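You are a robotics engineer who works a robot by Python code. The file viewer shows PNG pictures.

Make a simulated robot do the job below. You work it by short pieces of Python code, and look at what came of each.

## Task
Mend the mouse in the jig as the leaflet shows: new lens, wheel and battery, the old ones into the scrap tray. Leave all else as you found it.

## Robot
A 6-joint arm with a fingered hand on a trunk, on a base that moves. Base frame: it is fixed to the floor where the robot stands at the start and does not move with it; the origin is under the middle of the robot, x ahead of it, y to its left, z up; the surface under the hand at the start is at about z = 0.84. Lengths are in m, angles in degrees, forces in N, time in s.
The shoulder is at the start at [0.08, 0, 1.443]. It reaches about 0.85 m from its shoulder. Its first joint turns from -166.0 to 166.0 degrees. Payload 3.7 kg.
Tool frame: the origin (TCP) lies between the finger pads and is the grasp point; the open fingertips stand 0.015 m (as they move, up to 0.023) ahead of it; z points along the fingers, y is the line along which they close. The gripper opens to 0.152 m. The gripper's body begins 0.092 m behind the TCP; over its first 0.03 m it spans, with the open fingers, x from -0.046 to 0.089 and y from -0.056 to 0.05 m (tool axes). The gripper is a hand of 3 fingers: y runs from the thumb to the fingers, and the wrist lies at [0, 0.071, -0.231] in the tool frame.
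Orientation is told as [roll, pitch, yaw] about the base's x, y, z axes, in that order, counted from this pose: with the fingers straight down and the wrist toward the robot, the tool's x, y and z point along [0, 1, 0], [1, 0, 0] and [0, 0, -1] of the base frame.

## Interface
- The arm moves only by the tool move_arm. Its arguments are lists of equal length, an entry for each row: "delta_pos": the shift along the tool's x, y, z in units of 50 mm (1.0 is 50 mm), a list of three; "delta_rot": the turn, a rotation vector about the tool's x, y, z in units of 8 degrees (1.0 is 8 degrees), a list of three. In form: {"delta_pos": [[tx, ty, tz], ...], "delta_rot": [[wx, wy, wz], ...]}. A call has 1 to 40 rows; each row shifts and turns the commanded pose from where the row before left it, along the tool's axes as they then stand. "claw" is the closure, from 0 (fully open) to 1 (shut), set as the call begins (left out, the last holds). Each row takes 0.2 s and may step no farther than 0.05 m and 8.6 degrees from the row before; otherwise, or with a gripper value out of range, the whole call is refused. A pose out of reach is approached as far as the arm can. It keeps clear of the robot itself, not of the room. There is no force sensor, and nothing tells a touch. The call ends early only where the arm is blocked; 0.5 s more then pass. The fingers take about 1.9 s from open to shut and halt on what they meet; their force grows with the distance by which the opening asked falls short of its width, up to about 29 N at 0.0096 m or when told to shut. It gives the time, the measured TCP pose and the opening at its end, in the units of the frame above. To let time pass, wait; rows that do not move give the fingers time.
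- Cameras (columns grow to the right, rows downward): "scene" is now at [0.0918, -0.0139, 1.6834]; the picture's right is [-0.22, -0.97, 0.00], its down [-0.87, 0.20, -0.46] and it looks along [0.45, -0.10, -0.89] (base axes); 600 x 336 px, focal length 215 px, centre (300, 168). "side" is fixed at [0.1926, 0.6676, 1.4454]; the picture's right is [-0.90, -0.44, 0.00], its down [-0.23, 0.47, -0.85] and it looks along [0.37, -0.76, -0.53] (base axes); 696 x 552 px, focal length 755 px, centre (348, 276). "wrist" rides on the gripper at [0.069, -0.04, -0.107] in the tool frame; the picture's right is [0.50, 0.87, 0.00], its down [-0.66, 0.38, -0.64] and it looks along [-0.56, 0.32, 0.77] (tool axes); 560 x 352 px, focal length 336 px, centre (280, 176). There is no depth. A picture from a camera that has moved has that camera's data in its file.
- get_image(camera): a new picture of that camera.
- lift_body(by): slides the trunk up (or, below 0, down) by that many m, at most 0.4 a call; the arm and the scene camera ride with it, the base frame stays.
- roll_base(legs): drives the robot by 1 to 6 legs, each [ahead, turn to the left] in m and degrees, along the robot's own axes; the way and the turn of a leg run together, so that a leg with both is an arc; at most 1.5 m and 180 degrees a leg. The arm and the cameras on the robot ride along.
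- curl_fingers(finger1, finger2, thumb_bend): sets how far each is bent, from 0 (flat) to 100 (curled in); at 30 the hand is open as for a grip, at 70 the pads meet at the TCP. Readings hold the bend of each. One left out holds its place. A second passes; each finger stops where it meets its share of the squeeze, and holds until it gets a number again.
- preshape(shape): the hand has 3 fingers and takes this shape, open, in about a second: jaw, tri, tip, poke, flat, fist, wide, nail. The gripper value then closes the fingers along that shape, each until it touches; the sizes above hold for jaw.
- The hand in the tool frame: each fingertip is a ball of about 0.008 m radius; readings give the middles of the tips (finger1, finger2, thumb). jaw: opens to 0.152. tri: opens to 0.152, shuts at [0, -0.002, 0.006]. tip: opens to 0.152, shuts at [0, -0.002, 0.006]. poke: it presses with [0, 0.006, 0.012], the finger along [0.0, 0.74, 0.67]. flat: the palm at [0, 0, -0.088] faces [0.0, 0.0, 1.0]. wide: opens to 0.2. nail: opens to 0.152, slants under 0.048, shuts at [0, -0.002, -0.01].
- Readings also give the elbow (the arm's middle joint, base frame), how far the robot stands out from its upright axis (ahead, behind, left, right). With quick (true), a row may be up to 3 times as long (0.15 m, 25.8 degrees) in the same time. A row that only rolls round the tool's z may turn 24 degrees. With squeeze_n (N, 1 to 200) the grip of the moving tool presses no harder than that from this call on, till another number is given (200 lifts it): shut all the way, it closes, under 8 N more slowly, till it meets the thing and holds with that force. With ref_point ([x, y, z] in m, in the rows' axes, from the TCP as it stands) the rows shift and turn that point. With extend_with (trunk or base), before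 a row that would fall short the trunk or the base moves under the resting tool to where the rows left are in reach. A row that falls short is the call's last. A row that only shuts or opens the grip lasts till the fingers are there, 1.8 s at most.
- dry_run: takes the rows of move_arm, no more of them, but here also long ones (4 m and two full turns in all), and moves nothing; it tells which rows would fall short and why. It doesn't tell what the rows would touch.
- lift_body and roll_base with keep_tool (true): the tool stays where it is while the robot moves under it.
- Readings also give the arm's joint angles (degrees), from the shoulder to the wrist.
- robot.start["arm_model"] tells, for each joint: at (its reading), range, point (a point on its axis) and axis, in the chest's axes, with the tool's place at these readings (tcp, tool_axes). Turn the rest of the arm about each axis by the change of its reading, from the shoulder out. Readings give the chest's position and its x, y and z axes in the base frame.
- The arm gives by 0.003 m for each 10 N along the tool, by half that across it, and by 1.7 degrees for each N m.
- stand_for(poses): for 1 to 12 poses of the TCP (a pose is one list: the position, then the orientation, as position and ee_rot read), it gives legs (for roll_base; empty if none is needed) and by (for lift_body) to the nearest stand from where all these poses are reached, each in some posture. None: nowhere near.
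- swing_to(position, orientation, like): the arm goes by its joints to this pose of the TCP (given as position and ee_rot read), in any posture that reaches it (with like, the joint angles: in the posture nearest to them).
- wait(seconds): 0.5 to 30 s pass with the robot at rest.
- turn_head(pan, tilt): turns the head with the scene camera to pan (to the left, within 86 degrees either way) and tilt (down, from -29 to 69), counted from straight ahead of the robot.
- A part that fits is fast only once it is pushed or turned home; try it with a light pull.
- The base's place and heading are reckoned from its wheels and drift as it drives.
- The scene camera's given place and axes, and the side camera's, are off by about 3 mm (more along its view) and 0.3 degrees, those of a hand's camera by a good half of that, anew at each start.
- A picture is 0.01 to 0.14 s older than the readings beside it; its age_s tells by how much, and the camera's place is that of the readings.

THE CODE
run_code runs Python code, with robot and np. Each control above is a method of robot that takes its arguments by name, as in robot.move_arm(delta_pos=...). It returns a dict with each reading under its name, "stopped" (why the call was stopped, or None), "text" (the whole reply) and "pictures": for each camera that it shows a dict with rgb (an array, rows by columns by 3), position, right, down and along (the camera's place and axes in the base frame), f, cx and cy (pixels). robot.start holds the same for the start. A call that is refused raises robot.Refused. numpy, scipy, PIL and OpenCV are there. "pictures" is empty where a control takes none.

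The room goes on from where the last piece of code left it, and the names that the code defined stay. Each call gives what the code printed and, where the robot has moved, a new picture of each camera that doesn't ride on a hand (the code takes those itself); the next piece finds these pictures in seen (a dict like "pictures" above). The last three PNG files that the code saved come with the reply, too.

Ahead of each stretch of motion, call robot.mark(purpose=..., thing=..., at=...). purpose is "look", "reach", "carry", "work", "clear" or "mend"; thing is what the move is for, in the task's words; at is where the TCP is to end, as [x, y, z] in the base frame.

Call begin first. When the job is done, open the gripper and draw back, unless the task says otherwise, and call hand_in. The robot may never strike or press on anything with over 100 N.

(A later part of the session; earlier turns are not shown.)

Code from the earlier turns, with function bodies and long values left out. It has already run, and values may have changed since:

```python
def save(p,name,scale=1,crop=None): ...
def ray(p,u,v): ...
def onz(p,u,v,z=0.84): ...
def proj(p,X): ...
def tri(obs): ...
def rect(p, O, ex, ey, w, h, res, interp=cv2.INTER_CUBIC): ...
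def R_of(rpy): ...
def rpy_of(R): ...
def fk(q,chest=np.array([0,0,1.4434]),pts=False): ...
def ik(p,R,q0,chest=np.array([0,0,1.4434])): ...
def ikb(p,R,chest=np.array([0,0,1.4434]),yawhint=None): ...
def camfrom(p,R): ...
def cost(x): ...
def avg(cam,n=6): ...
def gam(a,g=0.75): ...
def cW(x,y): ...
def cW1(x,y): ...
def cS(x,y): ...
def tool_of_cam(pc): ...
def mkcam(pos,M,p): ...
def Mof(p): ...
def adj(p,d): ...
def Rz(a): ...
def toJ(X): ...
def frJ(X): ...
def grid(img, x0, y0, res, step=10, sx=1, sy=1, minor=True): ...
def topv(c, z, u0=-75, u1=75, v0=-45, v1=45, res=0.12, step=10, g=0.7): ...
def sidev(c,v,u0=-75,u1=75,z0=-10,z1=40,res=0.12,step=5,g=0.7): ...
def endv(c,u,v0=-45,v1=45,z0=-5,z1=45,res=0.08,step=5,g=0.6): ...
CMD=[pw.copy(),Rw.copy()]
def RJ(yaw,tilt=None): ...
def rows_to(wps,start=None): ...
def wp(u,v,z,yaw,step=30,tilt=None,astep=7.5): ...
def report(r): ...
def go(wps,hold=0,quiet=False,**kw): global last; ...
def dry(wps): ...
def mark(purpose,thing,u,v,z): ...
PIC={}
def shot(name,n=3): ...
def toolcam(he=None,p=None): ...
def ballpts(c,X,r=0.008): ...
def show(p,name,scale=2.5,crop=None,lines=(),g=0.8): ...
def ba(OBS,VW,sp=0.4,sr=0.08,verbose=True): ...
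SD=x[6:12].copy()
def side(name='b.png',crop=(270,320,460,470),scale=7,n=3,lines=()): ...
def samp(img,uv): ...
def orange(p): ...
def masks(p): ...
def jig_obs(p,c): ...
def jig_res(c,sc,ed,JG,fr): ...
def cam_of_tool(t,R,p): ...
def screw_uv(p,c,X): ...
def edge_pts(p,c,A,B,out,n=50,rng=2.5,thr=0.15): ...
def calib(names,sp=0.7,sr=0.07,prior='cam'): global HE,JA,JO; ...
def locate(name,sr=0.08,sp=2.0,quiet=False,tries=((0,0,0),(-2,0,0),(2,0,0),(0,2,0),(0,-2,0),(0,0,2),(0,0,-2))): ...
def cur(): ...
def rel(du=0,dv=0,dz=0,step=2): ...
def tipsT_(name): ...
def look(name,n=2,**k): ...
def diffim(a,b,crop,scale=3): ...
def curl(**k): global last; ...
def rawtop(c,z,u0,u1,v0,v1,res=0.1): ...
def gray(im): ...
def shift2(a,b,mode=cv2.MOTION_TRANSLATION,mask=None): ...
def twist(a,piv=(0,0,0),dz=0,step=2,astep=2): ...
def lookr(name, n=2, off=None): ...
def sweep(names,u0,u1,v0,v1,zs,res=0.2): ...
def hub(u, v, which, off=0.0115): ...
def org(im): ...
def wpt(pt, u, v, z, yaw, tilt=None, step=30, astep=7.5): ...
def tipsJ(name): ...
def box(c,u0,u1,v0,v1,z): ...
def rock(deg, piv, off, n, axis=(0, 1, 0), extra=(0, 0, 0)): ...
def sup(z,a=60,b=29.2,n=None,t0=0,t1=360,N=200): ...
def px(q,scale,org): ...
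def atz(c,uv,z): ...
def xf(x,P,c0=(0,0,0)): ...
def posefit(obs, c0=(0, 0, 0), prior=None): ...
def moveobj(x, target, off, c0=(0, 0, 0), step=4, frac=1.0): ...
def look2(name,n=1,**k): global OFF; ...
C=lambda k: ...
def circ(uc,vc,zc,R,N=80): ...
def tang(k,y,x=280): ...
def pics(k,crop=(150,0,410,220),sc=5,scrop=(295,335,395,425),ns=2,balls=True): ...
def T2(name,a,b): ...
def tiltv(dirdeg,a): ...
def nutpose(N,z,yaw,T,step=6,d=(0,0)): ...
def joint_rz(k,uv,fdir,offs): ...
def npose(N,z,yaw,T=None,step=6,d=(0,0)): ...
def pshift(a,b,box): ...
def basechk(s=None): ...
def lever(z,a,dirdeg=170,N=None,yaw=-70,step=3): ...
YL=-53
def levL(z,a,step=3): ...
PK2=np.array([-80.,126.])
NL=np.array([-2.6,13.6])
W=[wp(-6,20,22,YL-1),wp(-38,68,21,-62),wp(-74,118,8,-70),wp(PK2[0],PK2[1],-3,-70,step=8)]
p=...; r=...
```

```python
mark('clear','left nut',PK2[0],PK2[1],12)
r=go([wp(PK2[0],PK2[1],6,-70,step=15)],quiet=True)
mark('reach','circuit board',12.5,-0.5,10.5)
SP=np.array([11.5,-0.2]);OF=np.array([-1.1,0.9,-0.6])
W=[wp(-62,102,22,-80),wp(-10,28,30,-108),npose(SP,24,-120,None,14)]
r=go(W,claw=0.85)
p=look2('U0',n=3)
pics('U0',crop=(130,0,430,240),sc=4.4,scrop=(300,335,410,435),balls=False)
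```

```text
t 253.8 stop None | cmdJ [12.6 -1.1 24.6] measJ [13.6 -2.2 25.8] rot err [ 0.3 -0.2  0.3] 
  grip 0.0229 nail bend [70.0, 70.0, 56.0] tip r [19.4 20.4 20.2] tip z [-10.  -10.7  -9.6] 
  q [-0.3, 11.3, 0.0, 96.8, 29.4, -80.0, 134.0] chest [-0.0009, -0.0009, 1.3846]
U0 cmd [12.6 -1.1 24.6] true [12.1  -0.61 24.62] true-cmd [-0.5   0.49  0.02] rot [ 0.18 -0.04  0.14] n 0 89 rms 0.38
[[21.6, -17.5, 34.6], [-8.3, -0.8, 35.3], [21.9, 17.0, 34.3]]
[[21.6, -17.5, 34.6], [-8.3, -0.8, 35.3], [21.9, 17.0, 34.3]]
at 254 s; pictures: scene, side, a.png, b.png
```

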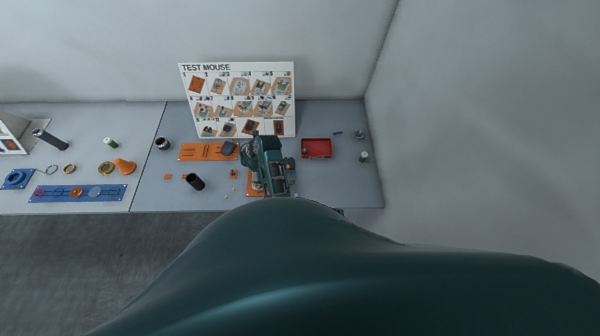

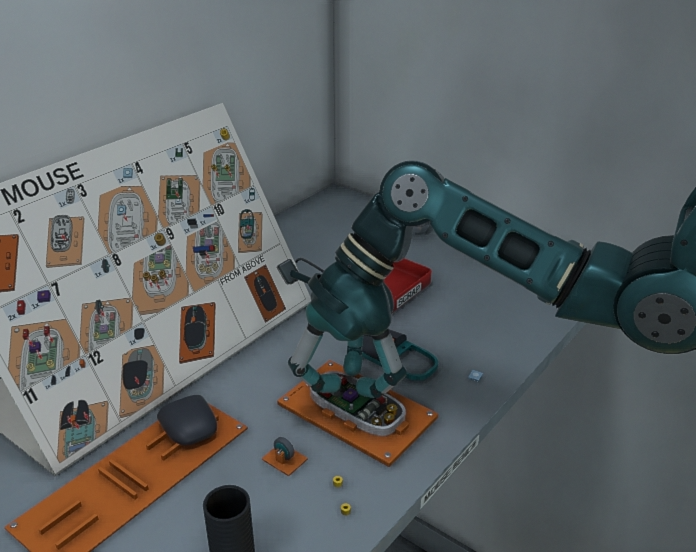

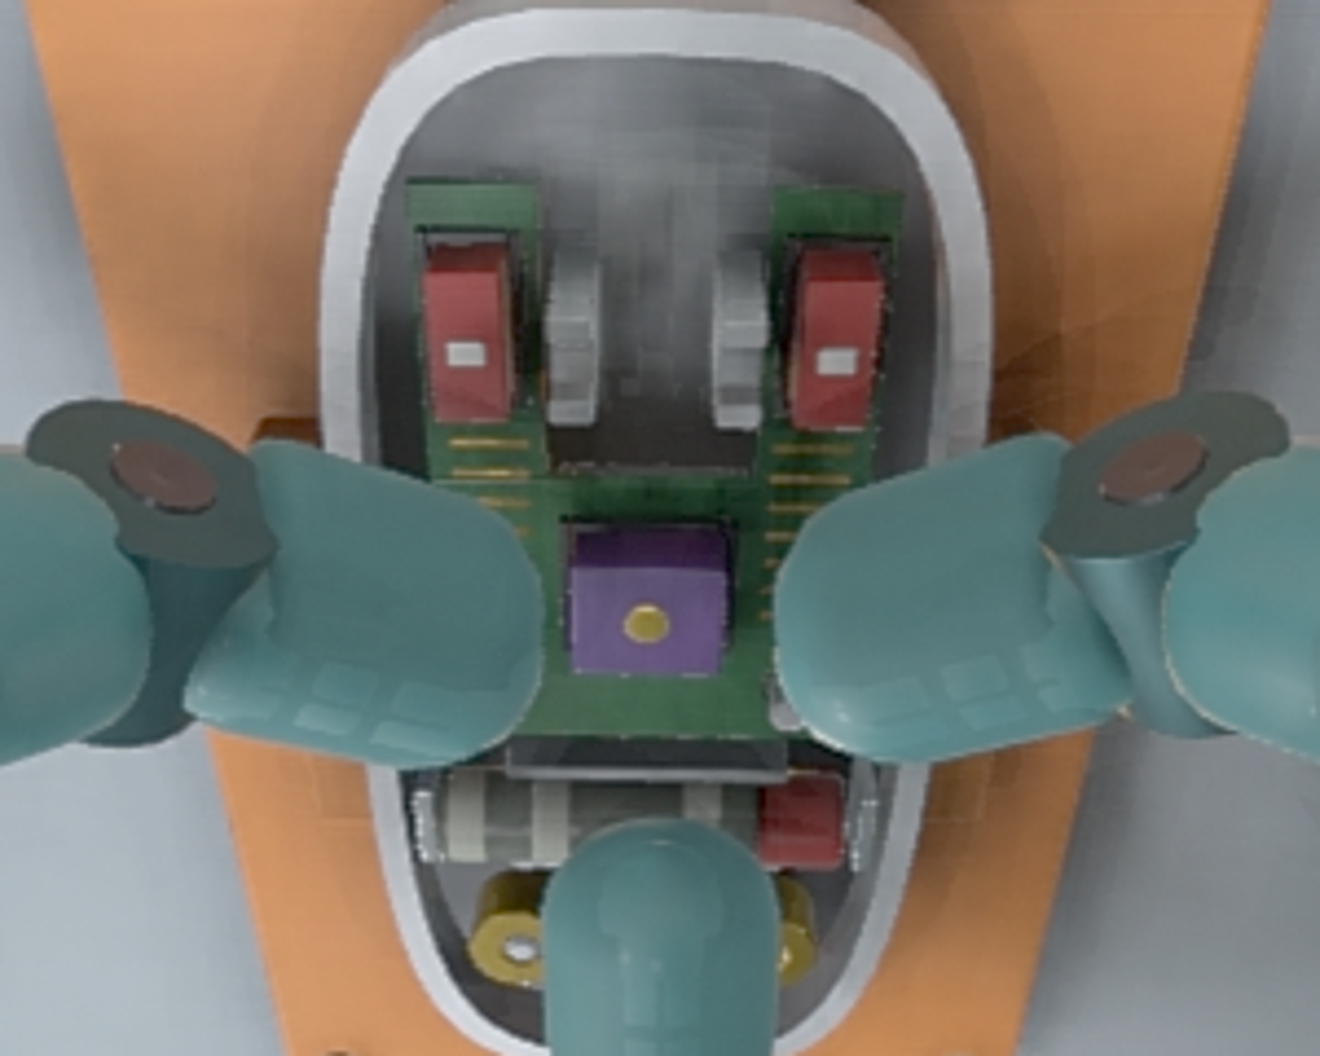

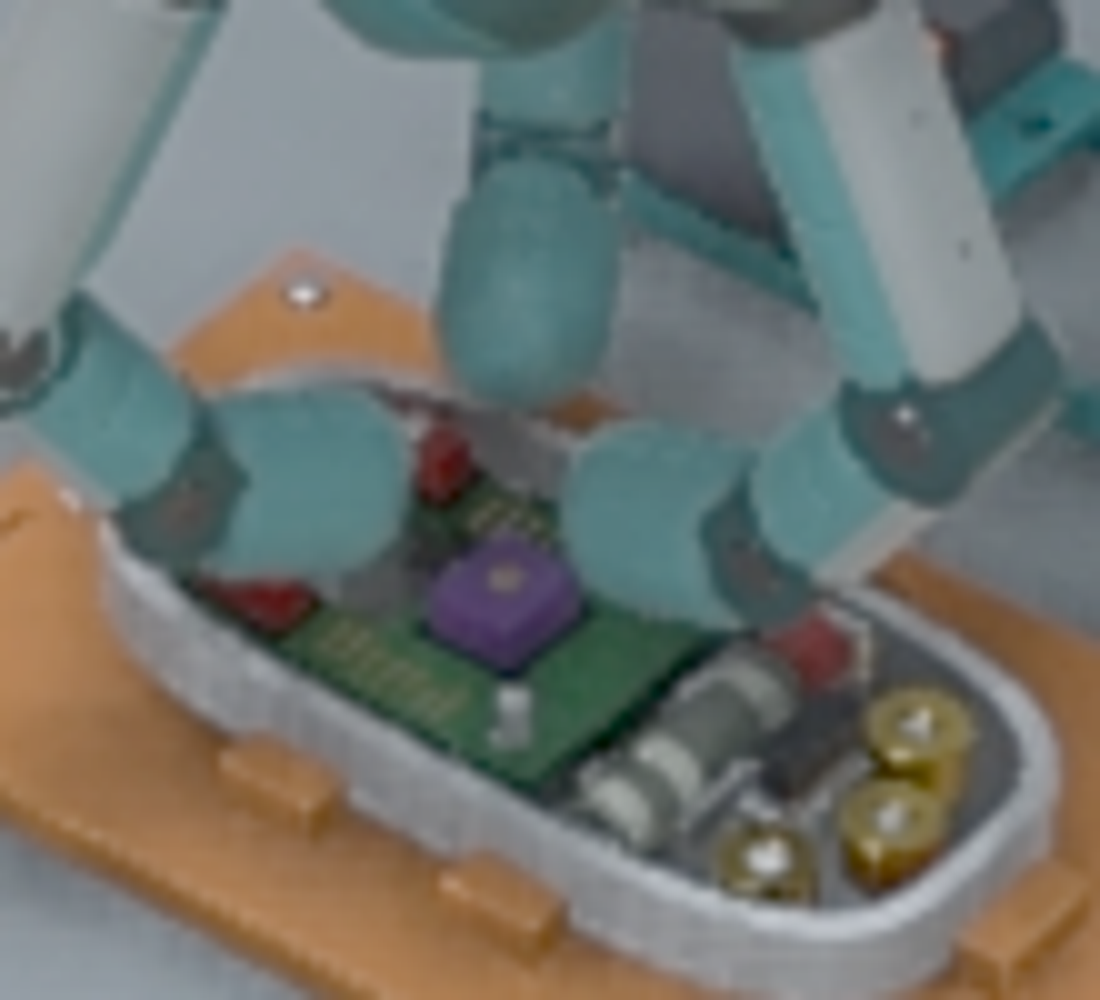

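```python
c=C('U0');P_=lambda q,z:atz(c,px(q,4.4,(130,0)),z).round(2)
print('dot',P_((646,623),14.2),'corners',[P_(q,14.2) for q in [(571,568),(727,570),(723,674),(572,673)]])
print('pcb',[P_(q,7.3) for q in [(408,184),(540,184),(774,188),(903,191),(550,476),(757,479),(520,736),(770,738)]],'sw',P_((466,354),14.3),P_((837,362),14.3))
print('prongs',[P_(q,17.5) for q in [(572,350),(741,332),(571,412),(736,417)]])
SP=P_((646,623),14.2)[:2]+[2.2,0];OF=np.array([-0.9,0.6,-0.5])
r=go([npose(SP,14,-120.7,None,10),npose(SP,9.6,-120.7,None,2.2)])
p=look2('U1',n=2);show(p,'c.png',4.4,(130,0,430,240),(),0.6)
r=go([],hold=2,claw=1,squeeze_n=5)
p=look2('U2',n=1)
pics('U2',crop=(130,0,430,240),sc=4.4,scrop=(300,335,410,435),ns=1,balls=False)
```

```text
dot [10.52  0.22 14.2 ] corners [array([16.45,  6.93, 14.2 ]), array([16.3 , -7.08, 14.2 ]), array([ 4.72, -7.07, 14.2 ]), array([ 4.77,  7.25, 14.2 ])]
pcb [array([47.85, 19.1 ,  7.3 ]), array([47.89,  8.59,  7.3 ]), array([ 47.64, -10.04,   7.3 ]), array([ 47.44, -20.34,   7.3 ]), array([21.88,  8.97,  7.3 ]), array([21.65, -9.86,  7.3 ]), array([-8.47, 13.47,  7.3 ]), array([ -8.62, -12.59,   7.3 ])] sw [36.75 14.68 14.3 ] [ 36.18 -15.35  14.3 ]
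prongs [array([38.57,  5.9 , 17.5 ]), array([40.09, -7.29, 17.5 ]), array([33.29,  6.16, 17.5 ]), array([32.91, -7.16, 17.5 ])]
t 255.1 stop None | cmdJ [13.6 -0.4 10.1] measJ [14.   0.7 10.2] rot err [ 0.3 -0.2 -0. ] 
  grip 0.0229 nail bend [70.0, 70.0, 56.0] tip r [19.4 20.4 20.2] tip z [-10.  -10.7  -9.6] 
  q [-0.6, 11.2, 0.0, 93.8, 29.0, -76.6, 133.5] chest [-0.0009, -0.0006, 1.3846]
U1 cmd [13.6 -0.4 10.1] true [13.64  0.97  9.42] true-cmd [ 0.02  1.35 -0.68] rot [ 0.12 -0.03 -0.14] n 0 94 rms 0.39
[[22.9, -16.1, 19.4], [-6.8, 1.1, 20.1], [23.7, 18.4, 19.1]]
[[22.9, -16.1, 19.4], [-6.8, 1.1, 20.1], [23.7, 18.4, 19.1]]
t 256.4 stop None | cmdJ [13.6 -0.4 10.1] measJ [13.7  0.5 10.7] rot err [ 0.3 -0.2 -0. ] 
  grip 0.0098 nail bend [73.0, 72.0, 60.0] tip r [13.3 15.4 12.2] tip z [ -9.2  -9.5 -10.1] 
  q [-0.6, 11.1, 0.0, 93.9, 29.0, -76.7, 133.6] chest [-0.001, -0.0006, 1.3846]
U2 cmd [13.6 -0.4 10.1] true [13.51  0.87  9.93] true-cmd [-0.11  1.25 -0.17] rot [ 0.04 -0.07 -0.14] n 0 96 rms 0.35
[[19.9, -10.8, 19.1], [-1.9, 0.3, 19.4], [19.5, 11.5, 20.0]]
[[19.9, -10.8, 19.1], [-1.9, 0.3, 19.4], [19.5, 11.5, 20.0]]
at 256 s; pictures: scene, side, c.png, a.png, b.png
```

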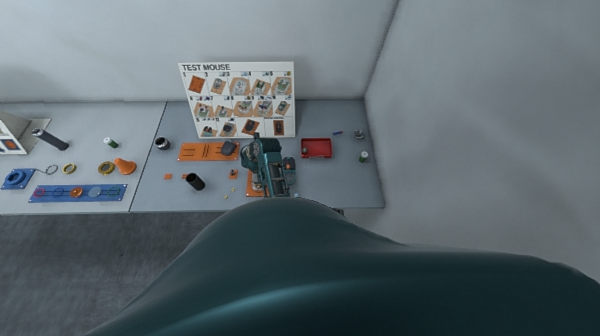

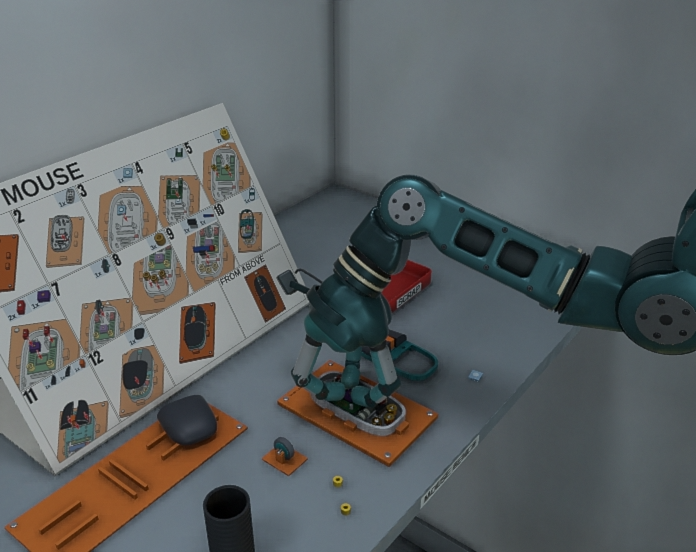

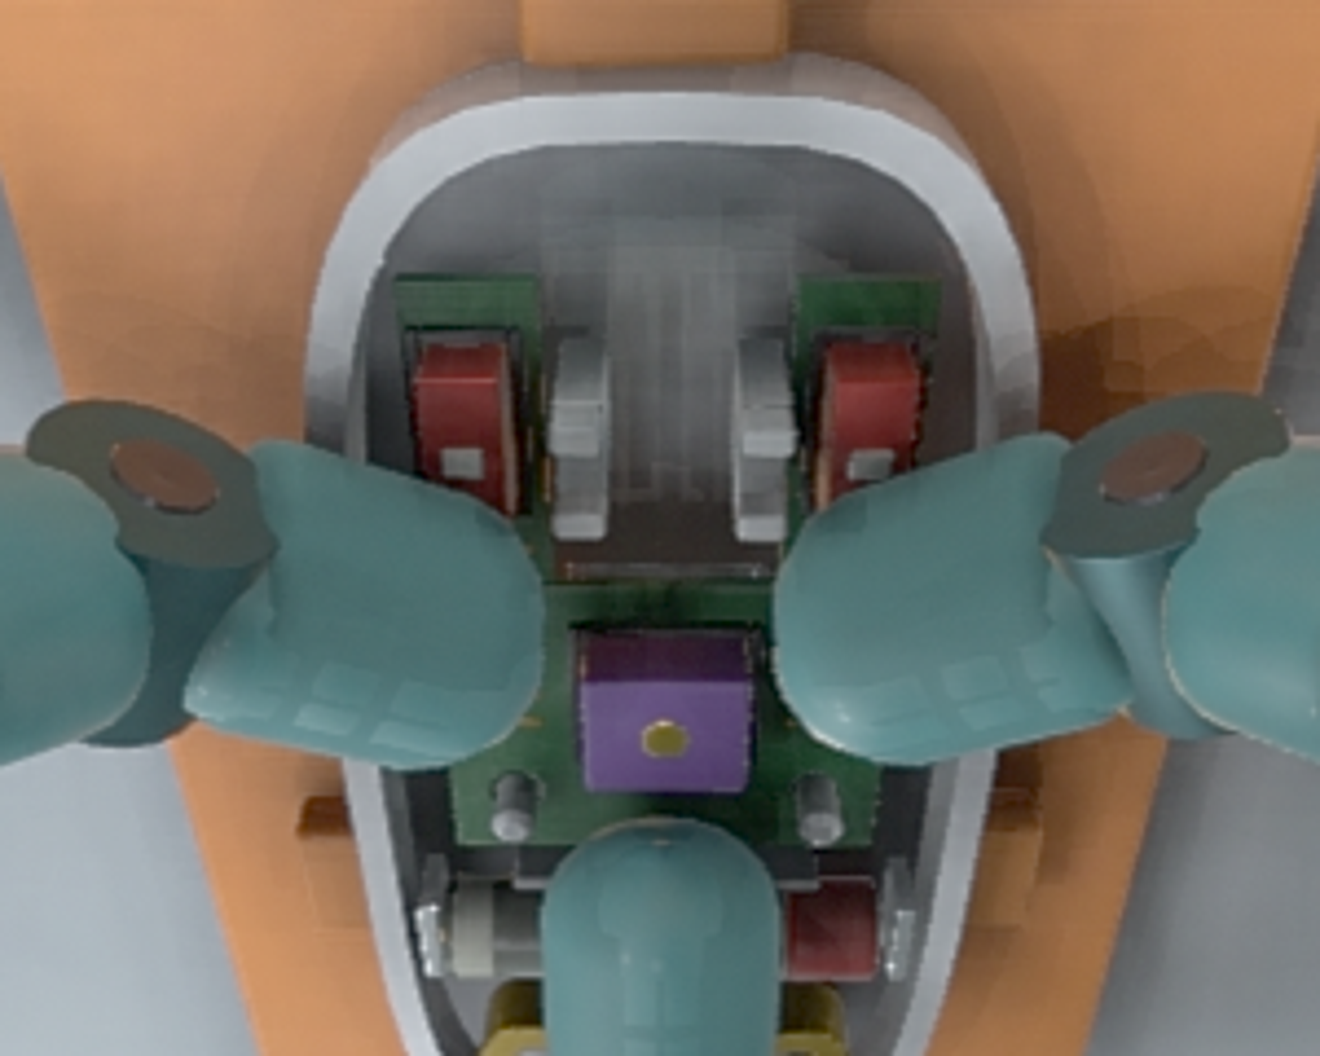

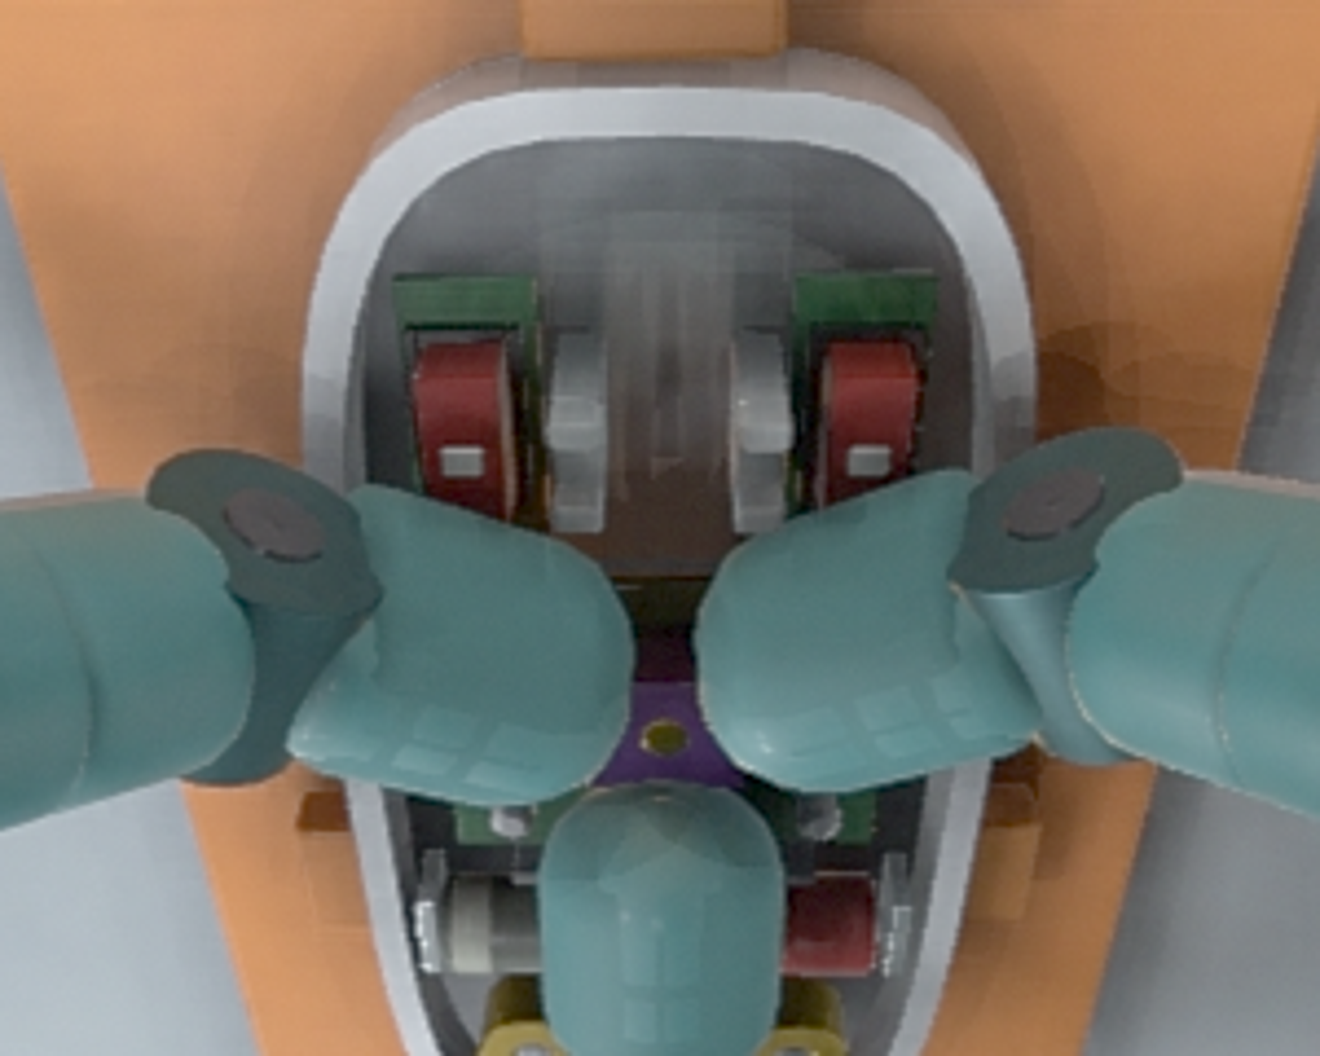

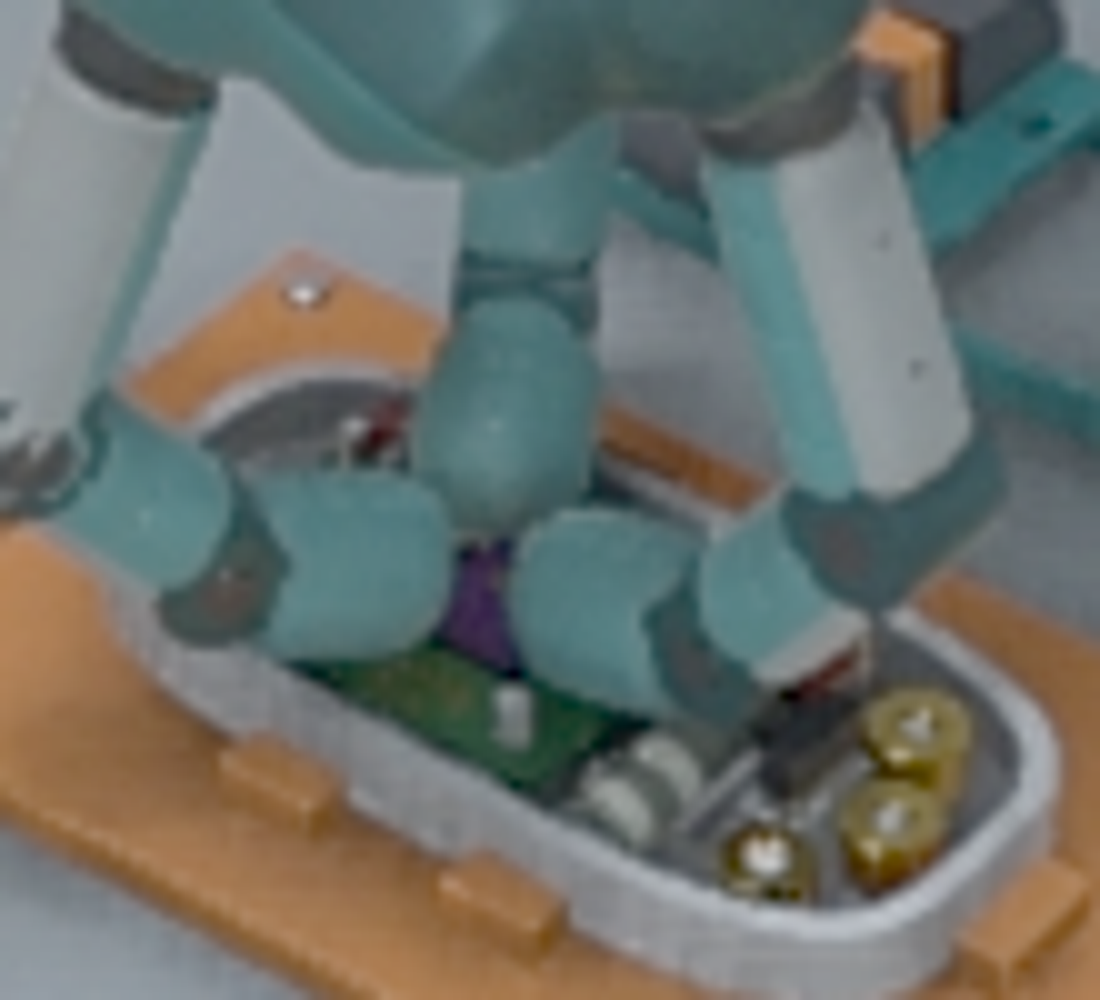

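```python
mark('work','circuit board',13.6,-0.4,20)
PCB_GRIP=(CMD[0].copy(),CMD[1].copy())
r=go([rel(0,0,3.5,1.8)])
p=look2('U3',n=1);basechk(avg('side',1))
pics('U3',crop=(130,0,430,240),sc=4.4,scrop=(300,335,410,435),ns=1,balls=False)
```

```text
t 257.2 stop None | cmdJ [13.6 -0.4 13.6] measJ [14.5 -1.  13.9] rot err [ 0.3 -0.2 -0. ] 
  grip 0.0097 nail bend [73.0, 72.0, 60.0] tip r [12.6 15.4 12.2] tip z [ -9.5  -9.5 -10.1] 
  q [-0.6, 11.1, 0.0, 94.6, 28.9, -77.3, 133.9] chest [-0.0009, -0.0006, 1.3846]
U3 cmd [13.6 -0.4 13.6] true [13.25  0.81 13.22] true-cmd [-0.37  1.19 -0.38] rot [ 0.05 -0.05 -0.11] n 0 96 rms 0.42
[[19.5, -10.2, 22.7], [-2.1, 0.2, 22.7], [19.2, 11.4, 23.3]]
[[19.5, -10.2, 22.7], [-2.1, 0.2, 22.7], [19.2, 11.4, 23.3]]
  base px shift {'frontL': (-1.5, -0.33, 0.51), 'rear': (-1.17, 0.5, 0.92), 'wL': (-1.67, 0.33, 0.9)}
at 257 s; pictures: scene, side, a.png, b.png
```

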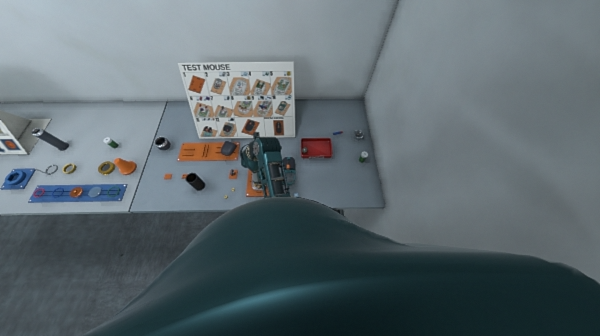

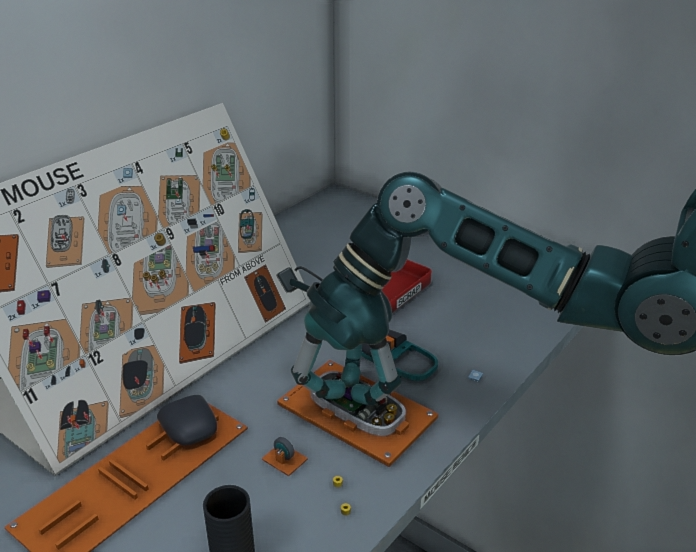

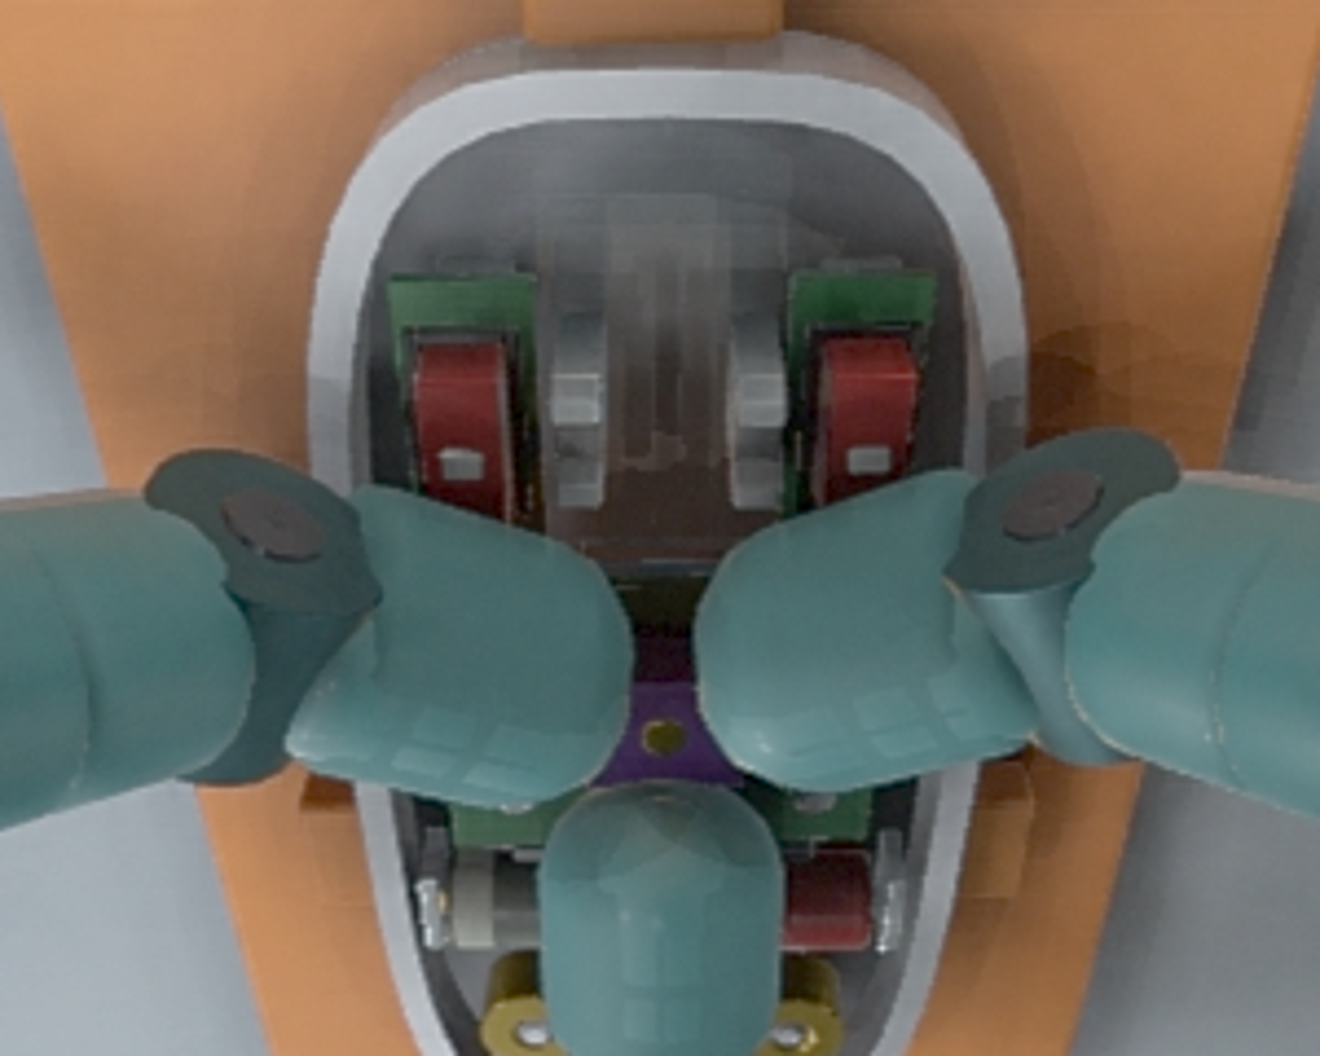

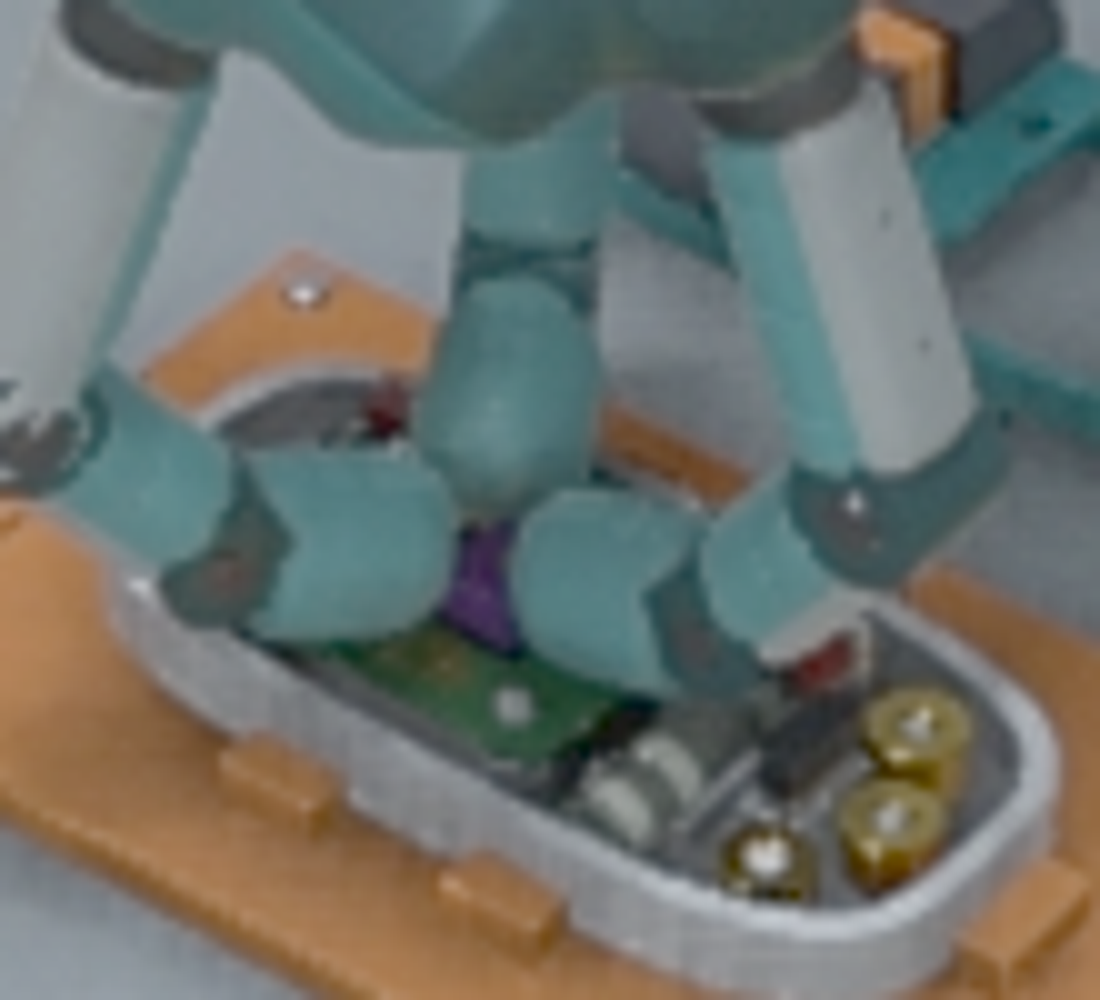

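```python
sc=PIC['cS9'];s=PIC['sP1']
for a,b in (((222.5,103.5),(294,61.5)),((311,300),(295.3,137.3)),((55,473),(199,138.5))):
    X,e=tri([(s,*a),(sc,*b)]);print(toJ(X).round(0),e)
mark('carry','circuit board',120,0,-5)
r=go([rel(0,0,5,2.5),rel(0,0,15,5)])
p=look2('U4',n=2)
pics('U4',crop=(130,0,430,240),sc=4.4,scrop=(300,335,410,435),ns=2,balls=False)
```

```text
[ 342. -143.  254.] [array([-0.2, -0.3]), array([0.1, 0.1])]
[ 189. -141.   -3.] [array([0.2, 0.2]), array([ 0. , -0.1])]
[189. 278.  -1.] [array([-0.7, -0.7]), array([0.1, 0.2])]
t 258.3 stop None | cmdJ [13.6 -0.4 28.6] measJ [12.9 -0.2 29.3] rot err [ 0.4 -0.1 -0.1] 
  grip 0.0098 nail bend [73.0, 72.0, 60.0] tip r [12.6 14.8 12.2] tip z [ -9.5  -9.5 -10.1] 
  q [-0.6, 11.5, 0.0, 97.4, 28.6, -80.0, 135.5] chest [-0.0009, -0.0006, 1.3846]
U4 cmd [13.6 -0.4 28.6] true [12.67  0.9  27.9 ] true-cmd [-0.95  1.28 -0.7 ] rot [ 0.1  -0.03 -0.1 ] n 1 87 rms 0.42
[[18.9, -10.1, 37.4], [-2.1, 0.1, 37.4], [18.7, 11.5, 38.0]]
[[18.9, -10.1, 37.4], [-2.1, 0.1, 37.4], [18.7, 11.5, 38.0]]
at 258 s; pictures: scene, side, a.png, b.png
```

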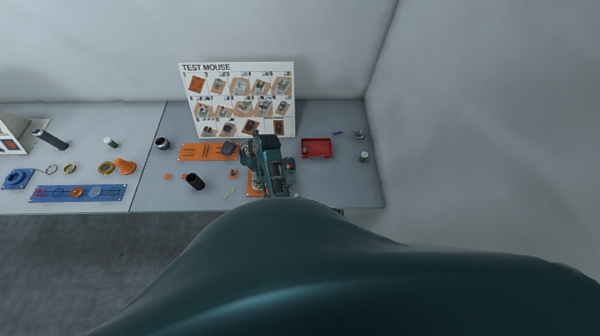

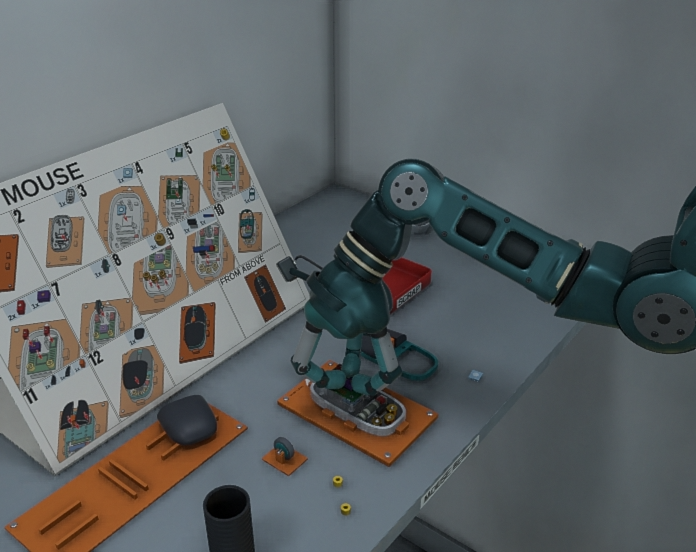

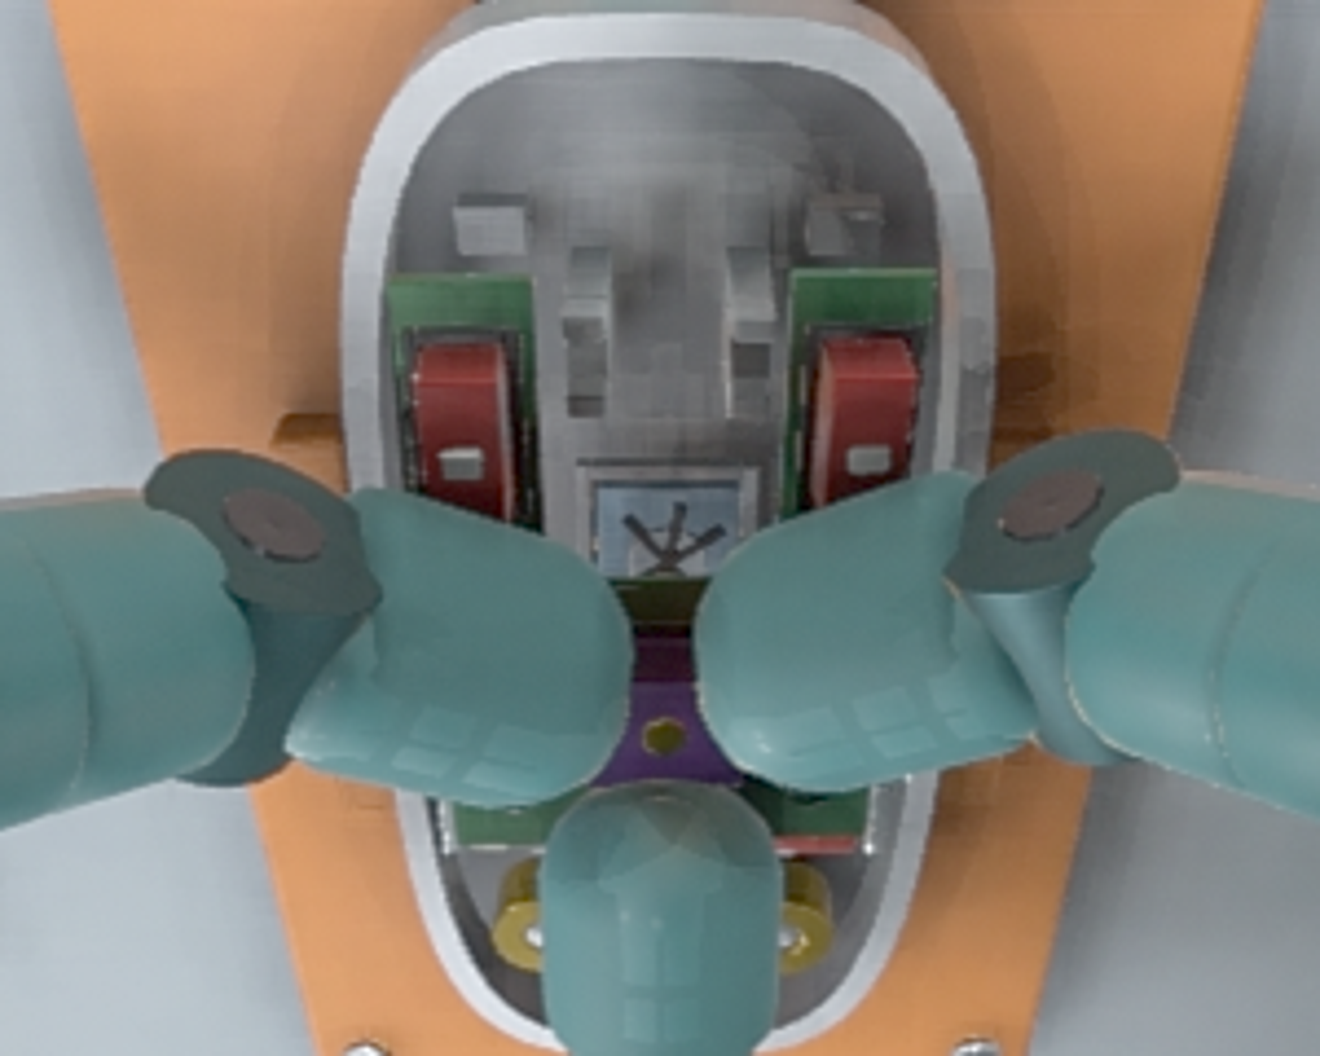

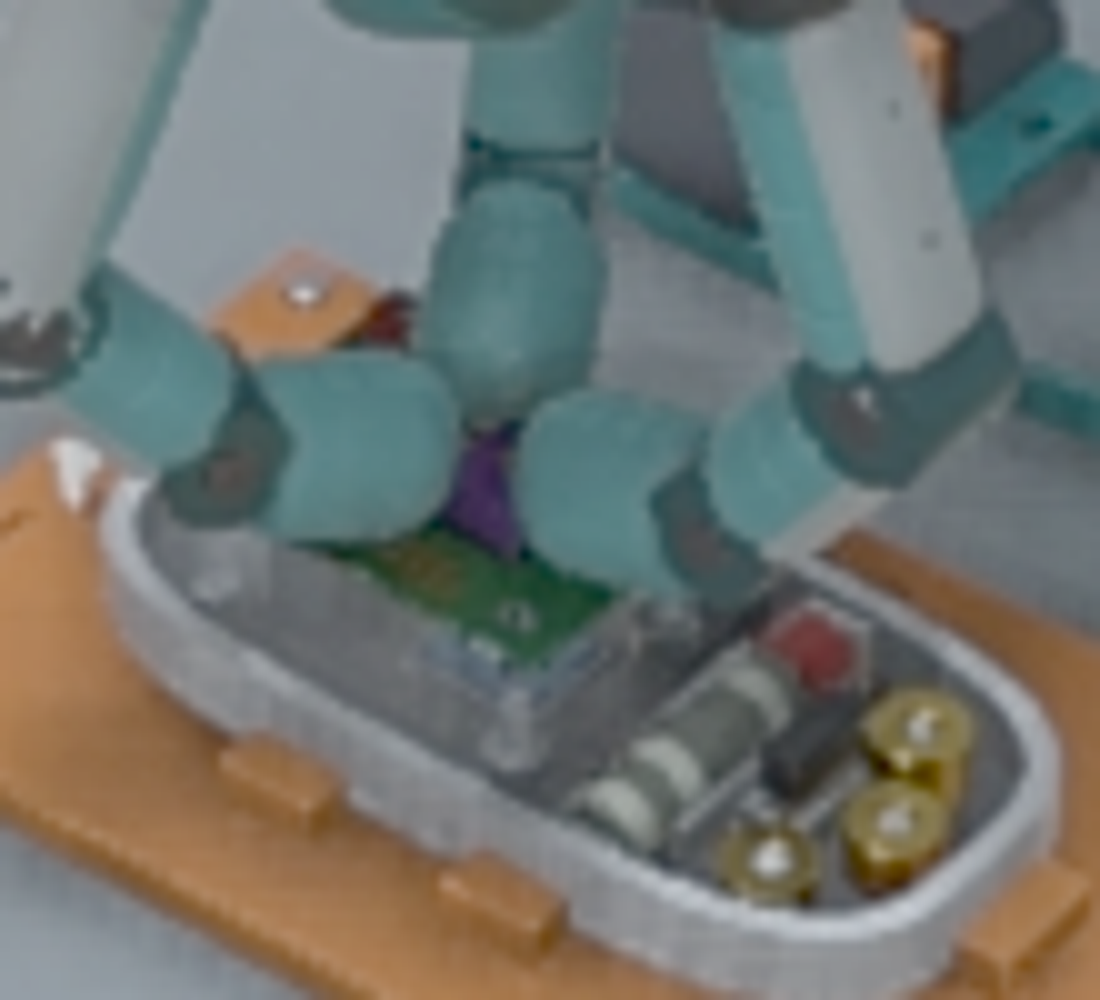

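```python
PP=np.array([121.,0.]);YP=-120.7
W=[wp(60,0,31,YP,step=25),wp(112,0,27,YP,step=26),wp(PP[0],PP[1],14,YP,step=16),wp(PP[0],PP[1],0,YP,step=7)]
dry(W)
r=go(W)
p=look2('U5',n=2);show(p,'a.png',2.5,None,(),0.7)
r=go([wp(PP[0],PP[1],-5.4,YP,step=1.8)])
p=look2('U6',n=1);show(p,'b.png',4.4,(130,0,430,240),(),0.6)
s=adj(avg('side',10),SD);PIC['sU6']=s;show(s,'c.png',12,(300,362,415,440),(),0.7)
```

```text
8 rows: every row is in reach
fingertips at the last pose, as now bent (base frame): [[0.6, 0.024, 0.859], [0.58, 0.039, 0.859], [0.604, 0.045, 0.86]]
t 260.4 stop None | cmdJ [121.   0.   0.] measJ [121.8   0.8   0.4] rot err [ 0.2 -0.1 -0.2] 
  grip 0.0091 nail bend [73.0, 72.0, 60.0] tip r [12.6 14.8 12.2] tip z [ -9.5  -9.5 -10.1] 
  q [2.1, 30.9, 0.0, 60.4, 32.6, -66.2, 123.7] chest [-0.0007, -0.0006, 1.3846]
U5 cmd [121.   0.   0.] true [119.65   1.56  -0.28] true-cmd [-1.35  1.56 -0.28] rot [ 0.2  -0.11 -0.16] n 2 120 rms 0.9
[[125.9, -9.4, 9.2], [104.9, 0.8, 9.2], [125.6, 12.2, 9.9]]
[[125.9, -9.4, 9.2], [104.9, 0.8, 9.2], [125.6, 12.2, 9.9]]
t 261.6 stop None | cmdJ [121.    0.   -5.4] measJ [119.6   0.8  -5. ] rot err [ 0.2 -0.1 -0.2] 
  grip 0.0091 nail bend [73.0, 72.0, 60.0] tip r [12.6 14.8 12.2] tip z [ -9.5  -9.5 -10.1] 
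  q [2.1, 31.0, 0.0, 59.2, 32.9, -65.3, 123.0] chest [-0.0012, -0.0006, 1.3846]
U6 cmd [121.    0.   -5.4] true [119.15   1.56  -4.99] true-cmd [-1.85  1.56  0.41] rot [ 0.13 -0.07 -0.16] n 2 114 rms 1.02
[[125.4, -9.4, 4.5], [104.4, 0.8, 4.5], [125.1, 12.2, 5.1]]
[[125.4, -9.4, 4.5], [104.4, 0.8, 4.5], [125.1, 12.2, 5.1]]
at 262 s; pictures: scene, side, a.png, b.png, c.png
```

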